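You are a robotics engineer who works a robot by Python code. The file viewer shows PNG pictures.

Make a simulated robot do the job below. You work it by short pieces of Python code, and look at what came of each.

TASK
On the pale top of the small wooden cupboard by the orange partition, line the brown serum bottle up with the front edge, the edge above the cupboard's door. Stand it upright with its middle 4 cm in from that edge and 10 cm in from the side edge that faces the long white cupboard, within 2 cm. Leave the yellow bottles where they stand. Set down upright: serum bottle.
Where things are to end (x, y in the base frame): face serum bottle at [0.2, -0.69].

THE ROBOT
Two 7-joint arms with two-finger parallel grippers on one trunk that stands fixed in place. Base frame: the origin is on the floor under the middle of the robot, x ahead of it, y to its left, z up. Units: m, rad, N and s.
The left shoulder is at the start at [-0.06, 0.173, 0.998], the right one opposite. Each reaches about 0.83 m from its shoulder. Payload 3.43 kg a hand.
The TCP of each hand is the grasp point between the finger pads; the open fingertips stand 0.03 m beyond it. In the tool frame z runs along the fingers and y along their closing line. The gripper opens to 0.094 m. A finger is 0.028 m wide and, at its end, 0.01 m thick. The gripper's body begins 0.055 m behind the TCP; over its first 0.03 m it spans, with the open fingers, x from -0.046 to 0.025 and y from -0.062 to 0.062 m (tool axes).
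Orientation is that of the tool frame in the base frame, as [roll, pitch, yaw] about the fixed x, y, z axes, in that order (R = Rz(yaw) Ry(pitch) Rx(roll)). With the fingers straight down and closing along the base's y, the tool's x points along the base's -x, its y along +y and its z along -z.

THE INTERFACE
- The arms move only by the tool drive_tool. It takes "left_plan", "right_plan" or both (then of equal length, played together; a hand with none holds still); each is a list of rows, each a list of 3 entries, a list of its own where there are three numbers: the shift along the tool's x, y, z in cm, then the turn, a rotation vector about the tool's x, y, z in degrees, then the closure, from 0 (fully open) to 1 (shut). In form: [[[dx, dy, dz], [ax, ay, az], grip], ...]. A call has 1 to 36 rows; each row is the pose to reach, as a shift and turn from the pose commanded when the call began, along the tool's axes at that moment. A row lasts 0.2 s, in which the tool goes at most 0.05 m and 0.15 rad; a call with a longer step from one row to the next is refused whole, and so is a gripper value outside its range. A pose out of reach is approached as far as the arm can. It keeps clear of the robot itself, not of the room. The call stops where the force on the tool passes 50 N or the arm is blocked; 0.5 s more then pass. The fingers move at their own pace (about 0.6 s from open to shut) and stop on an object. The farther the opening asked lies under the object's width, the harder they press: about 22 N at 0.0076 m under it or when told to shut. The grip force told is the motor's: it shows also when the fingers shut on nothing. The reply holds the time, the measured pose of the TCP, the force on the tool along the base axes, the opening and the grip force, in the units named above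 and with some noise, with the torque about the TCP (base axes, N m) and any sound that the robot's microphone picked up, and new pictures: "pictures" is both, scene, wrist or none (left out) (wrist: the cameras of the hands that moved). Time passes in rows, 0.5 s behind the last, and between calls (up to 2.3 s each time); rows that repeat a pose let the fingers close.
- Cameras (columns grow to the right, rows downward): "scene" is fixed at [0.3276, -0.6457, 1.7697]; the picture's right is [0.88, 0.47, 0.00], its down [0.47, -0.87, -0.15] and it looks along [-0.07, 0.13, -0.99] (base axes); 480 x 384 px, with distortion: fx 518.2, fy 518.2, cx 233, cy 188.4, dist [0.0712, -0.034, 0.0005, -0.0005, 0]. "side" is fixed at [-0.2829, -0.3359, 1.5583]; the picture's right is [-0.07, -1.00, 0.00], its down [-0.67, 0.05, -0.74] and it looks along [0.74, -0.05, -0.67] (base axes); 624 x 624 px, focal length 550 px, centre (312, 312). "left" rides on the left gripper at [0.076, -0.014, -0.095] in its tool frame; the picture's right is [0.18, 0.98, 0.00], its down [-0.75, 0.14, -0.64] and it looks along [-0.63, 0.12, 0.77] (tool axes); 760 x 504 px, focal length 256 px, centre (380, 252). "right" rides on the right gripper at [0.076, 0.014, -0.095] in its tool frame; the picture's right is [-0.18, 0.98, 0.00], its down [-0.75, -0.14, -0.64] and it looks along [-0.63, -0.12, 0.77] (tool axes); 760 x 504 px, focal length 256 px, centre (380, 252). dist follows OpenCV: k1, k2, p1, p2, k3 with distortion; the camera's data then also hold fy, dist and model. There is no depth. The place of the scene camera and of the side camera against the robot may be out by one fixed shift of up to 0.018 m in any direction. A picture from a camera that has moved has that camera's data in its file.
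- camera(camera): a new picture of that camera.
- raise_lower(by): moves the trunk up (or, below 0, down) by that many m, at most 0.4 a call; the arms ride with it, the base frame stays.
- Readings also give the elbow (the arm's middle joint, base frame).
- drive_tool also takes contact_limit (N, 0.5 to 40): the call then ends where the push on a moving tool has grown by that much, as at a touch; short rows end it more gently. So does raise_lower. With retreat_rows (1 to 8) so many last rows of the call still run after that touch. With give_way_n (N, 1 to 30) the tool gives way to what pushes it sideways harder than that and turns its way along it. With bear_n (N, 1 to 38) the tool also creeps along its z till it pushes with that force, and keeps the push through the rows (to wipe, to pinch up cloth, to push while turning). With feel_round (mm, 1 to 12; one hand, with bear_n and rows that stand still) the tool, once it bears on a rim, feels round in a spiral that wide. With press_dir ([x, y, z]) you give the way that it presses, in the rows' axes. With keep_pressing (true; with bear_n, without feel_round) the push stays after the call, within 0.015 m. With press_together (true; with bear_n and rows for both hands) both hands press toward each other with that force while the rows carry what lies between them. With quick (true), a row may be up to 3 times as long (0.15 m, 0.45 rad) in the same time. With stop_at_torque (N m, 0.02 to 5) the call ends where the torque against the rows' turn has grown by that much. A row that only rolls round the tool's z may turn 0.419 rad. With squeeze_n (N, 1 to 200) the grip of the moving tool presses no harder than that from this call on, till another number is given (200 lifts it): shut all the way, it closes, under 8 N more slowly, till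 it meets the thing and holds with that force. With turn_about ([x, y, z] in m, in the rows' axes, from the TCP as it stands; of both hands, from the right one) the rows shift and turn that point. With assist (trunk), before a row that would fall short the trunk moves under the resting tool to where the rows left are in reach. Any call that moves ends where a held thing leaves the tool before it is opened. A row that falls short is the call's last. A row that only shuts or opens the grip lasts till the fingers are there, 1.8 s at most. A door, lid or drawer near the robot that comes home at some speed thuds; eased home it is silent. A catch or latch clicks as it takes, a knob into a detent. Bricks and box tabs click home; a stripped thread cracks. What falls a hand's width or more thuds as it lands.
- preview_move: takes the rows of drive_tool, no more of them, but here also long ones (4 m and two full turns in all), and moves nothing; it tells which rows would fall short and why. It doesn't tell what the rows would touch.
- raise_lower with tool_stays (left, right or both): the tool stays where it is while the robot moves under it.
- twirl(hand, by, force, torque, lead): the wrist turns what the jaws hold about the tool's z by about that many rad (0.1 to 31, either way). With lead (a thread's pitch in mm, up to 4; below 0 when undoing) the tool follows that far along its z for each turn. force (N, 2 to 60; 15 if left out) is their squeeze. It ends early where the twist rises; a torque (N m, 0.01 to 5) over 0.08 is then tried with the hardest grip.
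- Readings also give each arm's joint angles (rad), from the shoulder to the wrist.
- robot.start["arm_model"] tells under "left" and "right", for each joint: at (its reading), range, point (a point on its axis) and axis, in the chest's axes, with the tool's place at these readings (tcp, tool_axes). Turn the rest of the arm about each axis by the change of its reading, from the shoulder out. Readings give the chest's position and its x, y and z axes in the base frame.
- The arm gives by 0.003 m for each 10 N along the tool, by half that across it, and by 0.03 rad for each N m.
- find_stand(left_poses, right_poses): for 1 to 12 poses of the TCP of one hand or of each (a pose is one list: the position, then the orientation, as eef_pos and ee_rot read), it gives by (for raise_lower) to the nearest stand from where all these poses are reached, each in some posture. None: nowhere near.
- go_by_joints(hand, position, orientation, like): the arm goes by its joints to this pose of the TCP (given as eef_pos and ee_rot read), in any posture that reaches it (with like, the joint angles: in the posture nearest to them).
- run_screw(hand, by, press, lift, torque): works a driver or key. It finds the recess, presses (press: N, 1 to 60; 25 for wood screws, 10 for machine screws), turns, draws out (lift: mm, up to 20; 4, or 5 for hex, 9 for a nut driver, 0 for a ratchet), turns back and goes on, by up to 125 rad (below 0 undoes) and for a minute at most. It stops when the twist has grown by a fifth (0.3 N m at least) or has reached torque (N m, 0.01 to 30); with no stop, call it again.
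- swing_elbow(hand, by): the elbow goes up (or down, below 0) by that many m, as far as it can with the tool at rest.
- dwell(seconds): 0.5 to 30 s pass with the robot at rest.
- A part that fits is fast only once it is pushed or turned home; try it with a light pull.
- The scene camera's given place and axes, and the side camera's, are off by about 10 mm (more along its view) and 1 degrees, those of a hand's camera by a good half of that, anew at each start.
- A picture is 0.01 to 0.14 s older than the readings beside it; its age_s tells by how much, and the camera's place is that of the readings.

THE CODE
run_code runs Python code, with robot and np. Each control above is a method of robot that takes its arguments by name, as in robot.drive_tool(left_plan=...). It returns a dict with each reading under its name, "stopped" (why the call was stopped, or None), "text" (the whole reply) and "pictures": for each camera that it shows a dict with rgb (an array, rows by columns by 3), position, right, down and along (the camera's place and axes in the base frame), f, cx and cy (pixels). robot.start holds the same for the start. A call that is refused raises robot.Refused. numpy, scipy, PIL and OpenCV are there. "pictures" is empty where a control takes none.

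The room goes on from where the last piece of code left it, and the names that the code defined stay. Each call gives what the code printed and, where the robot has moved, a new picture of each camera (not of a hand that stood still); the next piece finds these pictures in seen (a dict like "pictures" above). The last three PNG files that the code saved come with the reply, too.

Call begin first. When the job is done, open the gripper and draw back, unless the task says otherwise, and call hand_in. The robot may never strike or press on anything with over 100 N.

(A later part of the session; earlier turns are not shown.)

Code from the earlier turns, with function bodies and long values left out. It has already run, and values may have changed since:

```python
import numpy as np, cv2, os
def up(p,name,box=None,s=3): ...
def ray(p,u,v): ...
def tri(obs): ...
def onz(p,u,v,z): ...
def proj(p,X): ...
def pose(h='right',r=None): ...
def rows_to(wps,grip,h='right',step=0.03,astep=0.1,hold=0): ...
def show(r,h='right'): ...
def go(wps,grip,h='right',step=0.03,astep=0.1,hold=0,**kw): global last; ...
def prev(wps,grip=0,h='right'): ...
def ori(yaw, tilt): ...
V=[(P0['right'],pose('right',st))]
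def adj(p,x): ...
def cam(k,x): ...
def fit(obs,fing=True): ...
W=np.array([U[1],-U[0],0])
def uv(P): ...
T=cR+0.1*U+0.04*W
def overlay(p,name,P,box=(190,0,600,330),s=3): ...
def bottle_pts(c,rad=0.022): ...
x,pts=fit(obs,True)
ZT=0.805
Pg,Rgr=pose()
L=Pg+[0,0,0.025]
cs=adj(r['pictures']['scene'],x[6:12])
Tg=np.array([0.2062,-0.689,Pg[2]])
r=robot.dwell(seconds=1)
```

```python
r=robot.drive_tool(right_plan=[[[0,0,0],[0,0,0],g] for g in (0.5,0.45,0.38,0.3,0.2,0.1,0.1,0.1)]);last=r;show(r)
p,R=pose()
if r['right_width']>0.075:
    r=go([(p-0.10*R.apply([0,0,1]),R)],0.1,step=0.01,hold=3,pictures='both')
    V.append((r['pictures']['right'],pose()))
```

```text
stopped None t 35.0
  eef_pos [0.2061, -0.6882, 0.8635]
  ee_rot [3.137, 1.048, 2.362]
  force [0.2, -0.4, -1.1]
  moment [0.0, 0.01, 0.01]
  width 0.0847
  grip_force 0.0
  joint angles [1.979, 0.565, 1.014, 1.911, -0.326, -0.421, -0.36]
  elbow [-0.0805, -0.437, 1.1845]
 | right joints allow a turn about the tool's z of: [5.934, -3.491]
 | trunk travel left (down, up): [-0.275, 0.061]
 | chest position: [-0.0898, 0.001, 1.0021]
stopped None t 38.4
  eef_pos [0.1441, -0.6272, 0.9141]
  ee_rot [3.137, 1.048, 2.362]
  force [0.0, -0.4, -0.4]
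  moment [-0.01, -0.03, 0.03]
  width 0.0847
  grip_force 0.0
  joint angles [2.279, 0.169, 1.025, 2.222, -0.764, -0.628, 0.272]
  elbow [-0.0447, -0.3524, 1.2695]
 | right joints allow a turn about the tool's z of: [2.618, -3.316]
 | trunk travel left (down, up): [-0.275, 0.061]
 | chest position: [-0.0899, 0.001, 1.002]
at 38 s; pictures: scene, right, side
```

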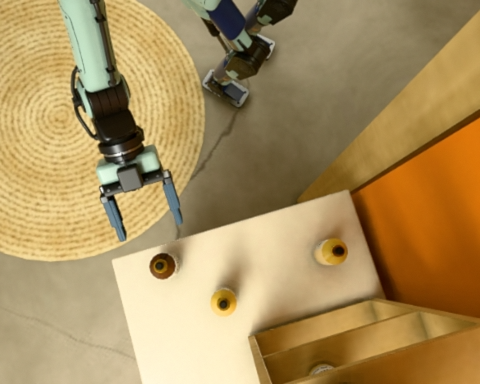

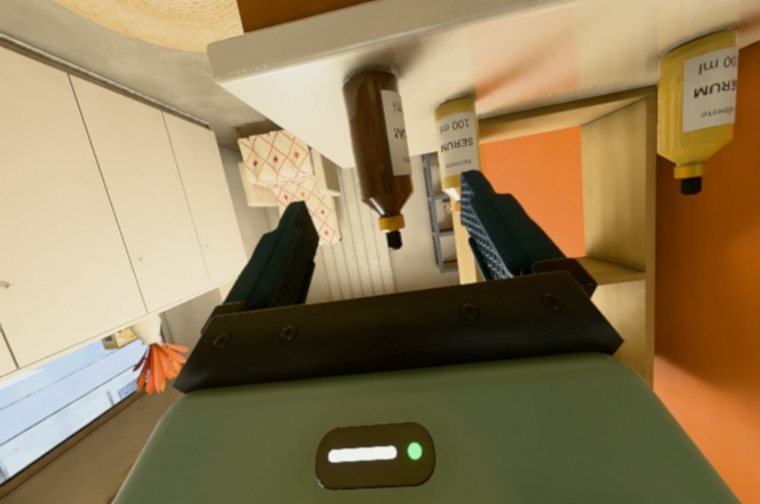

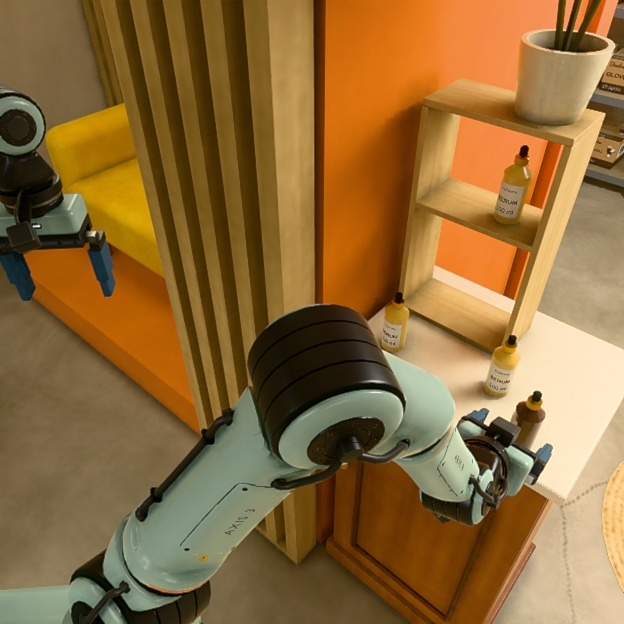

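```python
r=go([([0.16,-0.58,1.03],ori(-45,25))],0,step=0.015,astep=0.06,hold=3,pictures='both')
V.append((r['pictures']['right'],pose()))
s1=robot.camera(camera='scene')['pictures']['scene'];s2=robot.camera(camera='side')['pictures']['side']
up(s1,'a.png',(90,170,370,350),5)
up(V[-1][0],'b.png',(190,0,760,330),2.5)
up(s2,'c.png',(310,230,624,540),4)
```

```text
stopped None t 41.2
  eef_pos [0.161, -0.5817, 1.0279]
  ee_rot [-3.14, 0.427, 2.355]
  force [-0.2, -0.2, 0.8]
  moment [-0.01, -0.03, 0.0]
  width 0.0937
  grip_force 0.1
  joint angles [2.189, -0.311, 0.827, 1.803, -2.487, -0.862, 2.314]
  elbow [0.0497, -0.2377, 1.2937]
 | right joints allow a turn about the tool's z of: [0.698, -5.585]
 | trunk travel left (down, up): [-0.275, 0.061]
 | chest position: [-0.0897, 0.001, 1.0023]
at 41 s; pictures: scene, right, side, a.png, b.png, c.png
```

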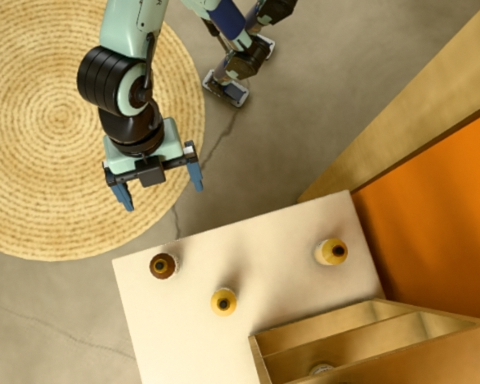

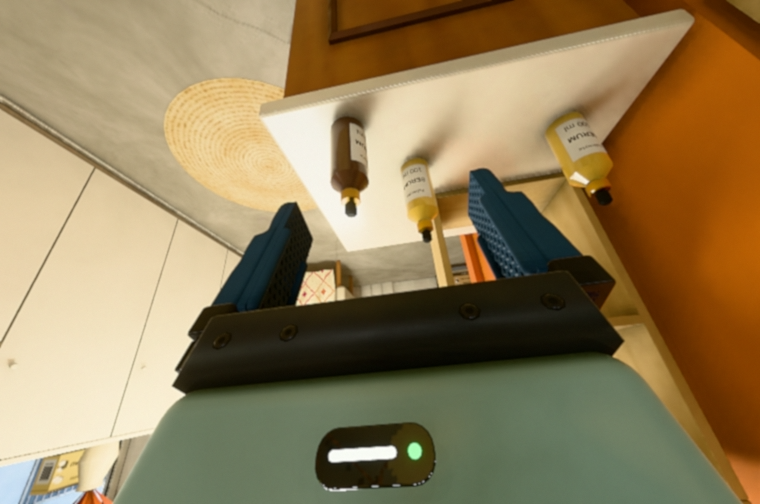

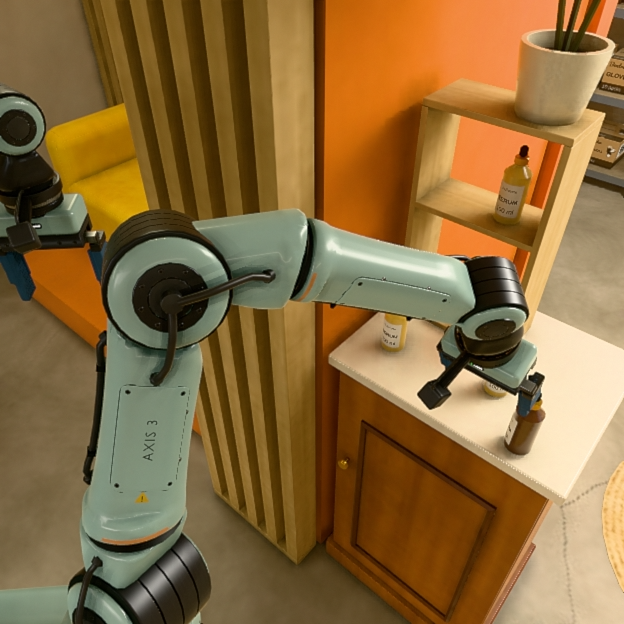

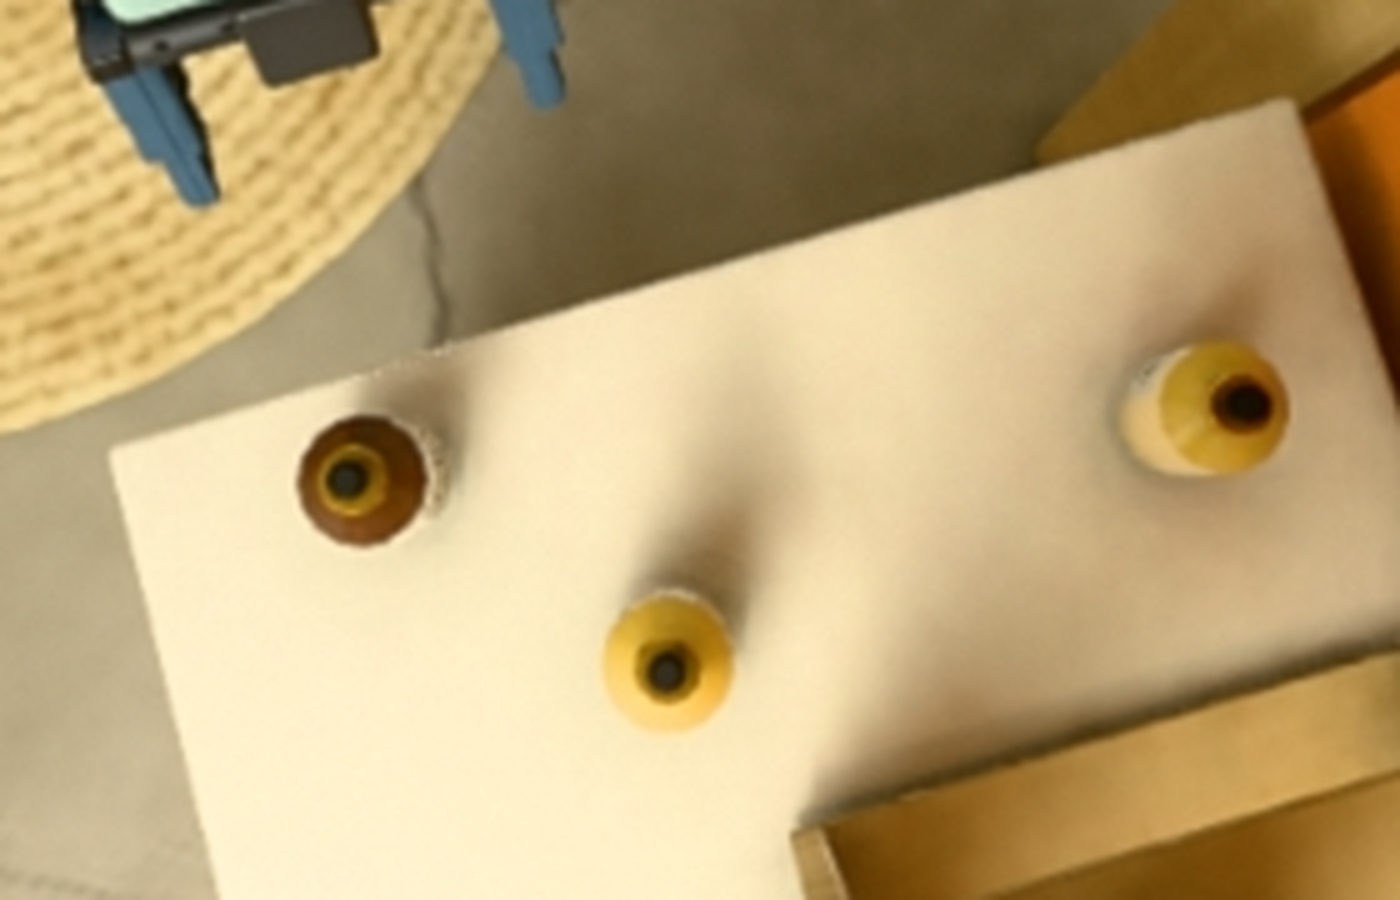

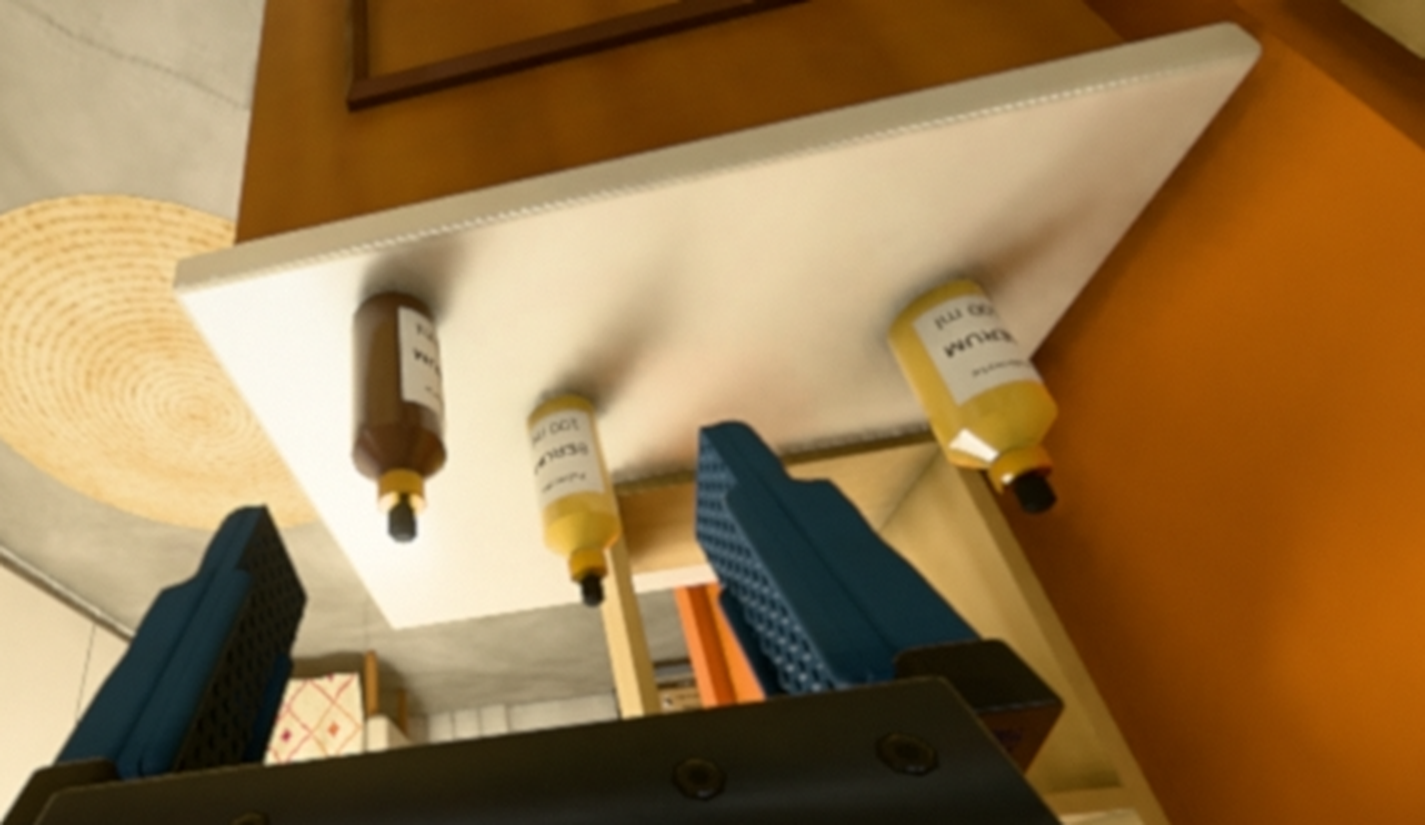

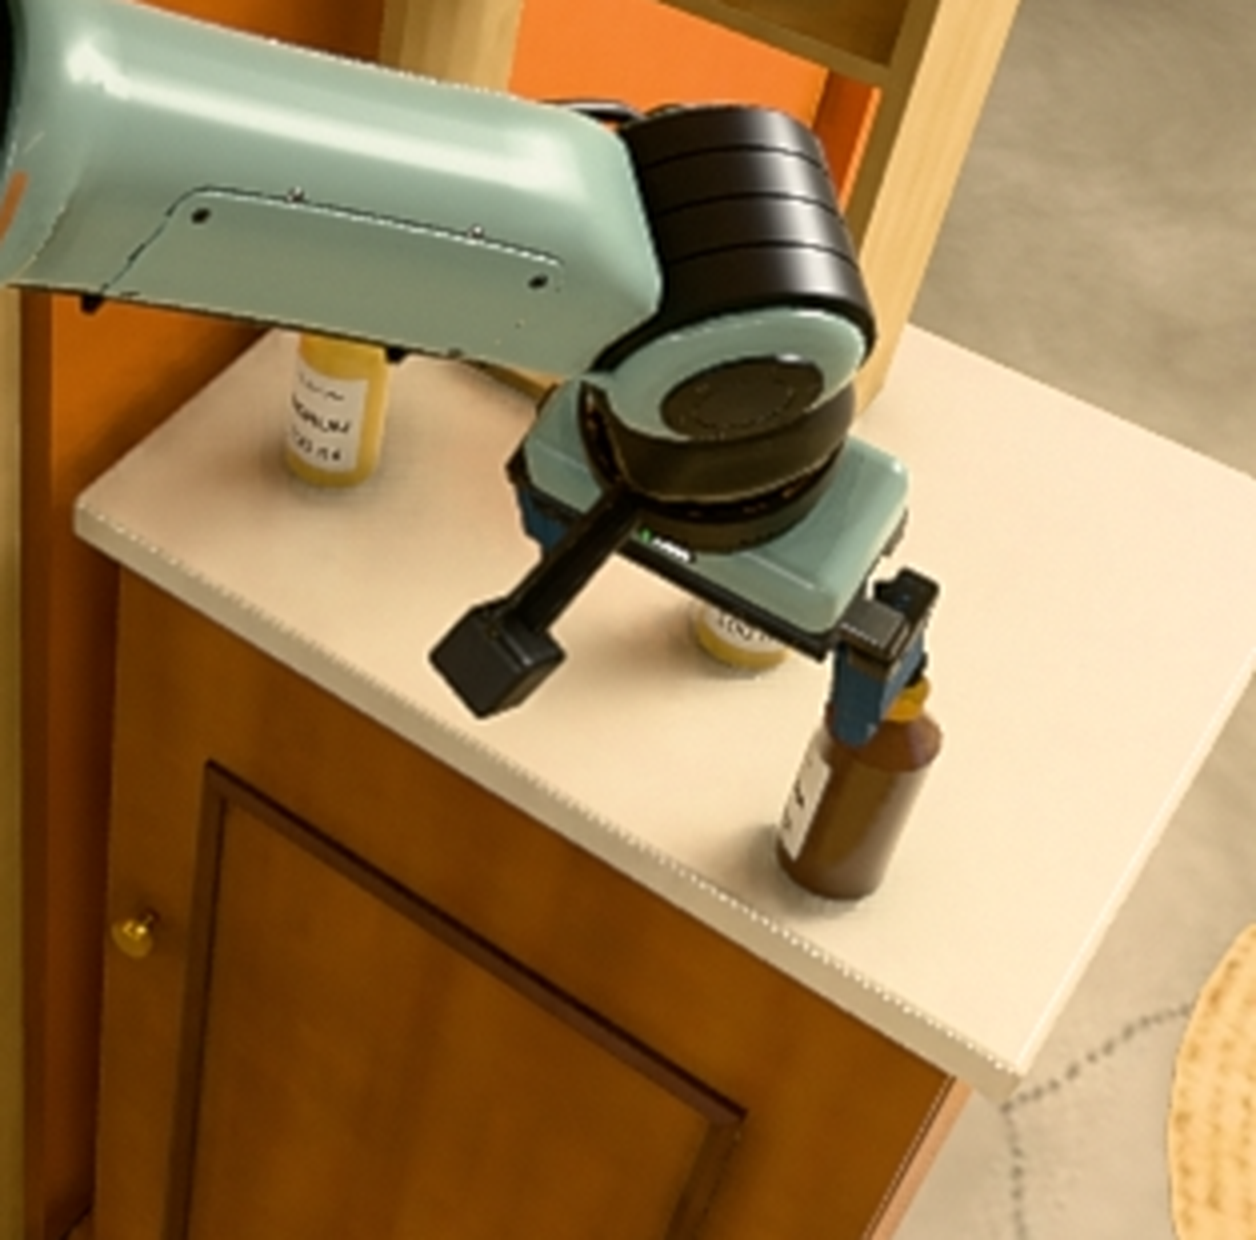

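```python
cs=adj(s1,x[6:12]);ch=adj(V[-1][0],x[:6]);ch2=adj(V[-2][0],x[:6])
f=lambda a,b:(90+a/5,170+b/5)
B,e=tri([(cs,*f(346,479)),(ch,190+403/2.5,536/2.5),(ch2,395,248)]);print('cap',B,e)
A=onz(cs,*f(109,451),ZT);C=onz(cs,*f(1293,96),ZT)
u_=(C-A)/np.linalg.norm(C-A);w_=np.array([u_[1],-u_[0],0])
print('from side edge',(B-A)@u_,'from front edge',(B-A)@w_,'to given',np.linalg.norm(B[:2]-[0.2,-0.69]))
print('yellow px now',f(667,673),f(1245,403),'start',(223.25,304.5),(338.75,250.5))
```

```text
cap [ 0.2077 -0.6894  0.9336] [0.0006, 0.0007, 0.0008]
from side edge 0.0963089064620145 from front edge 0.04017865771888033 to given 0.0077233412458598315
yellow px now (223.4, 304.6) (339.0, 250.6) start (223.25, 304.5) (338.75, 250.5)
at 41 s; pictures: none, as the robot has not moved
```

Request:
hand_in()

```text
Handed in.
```

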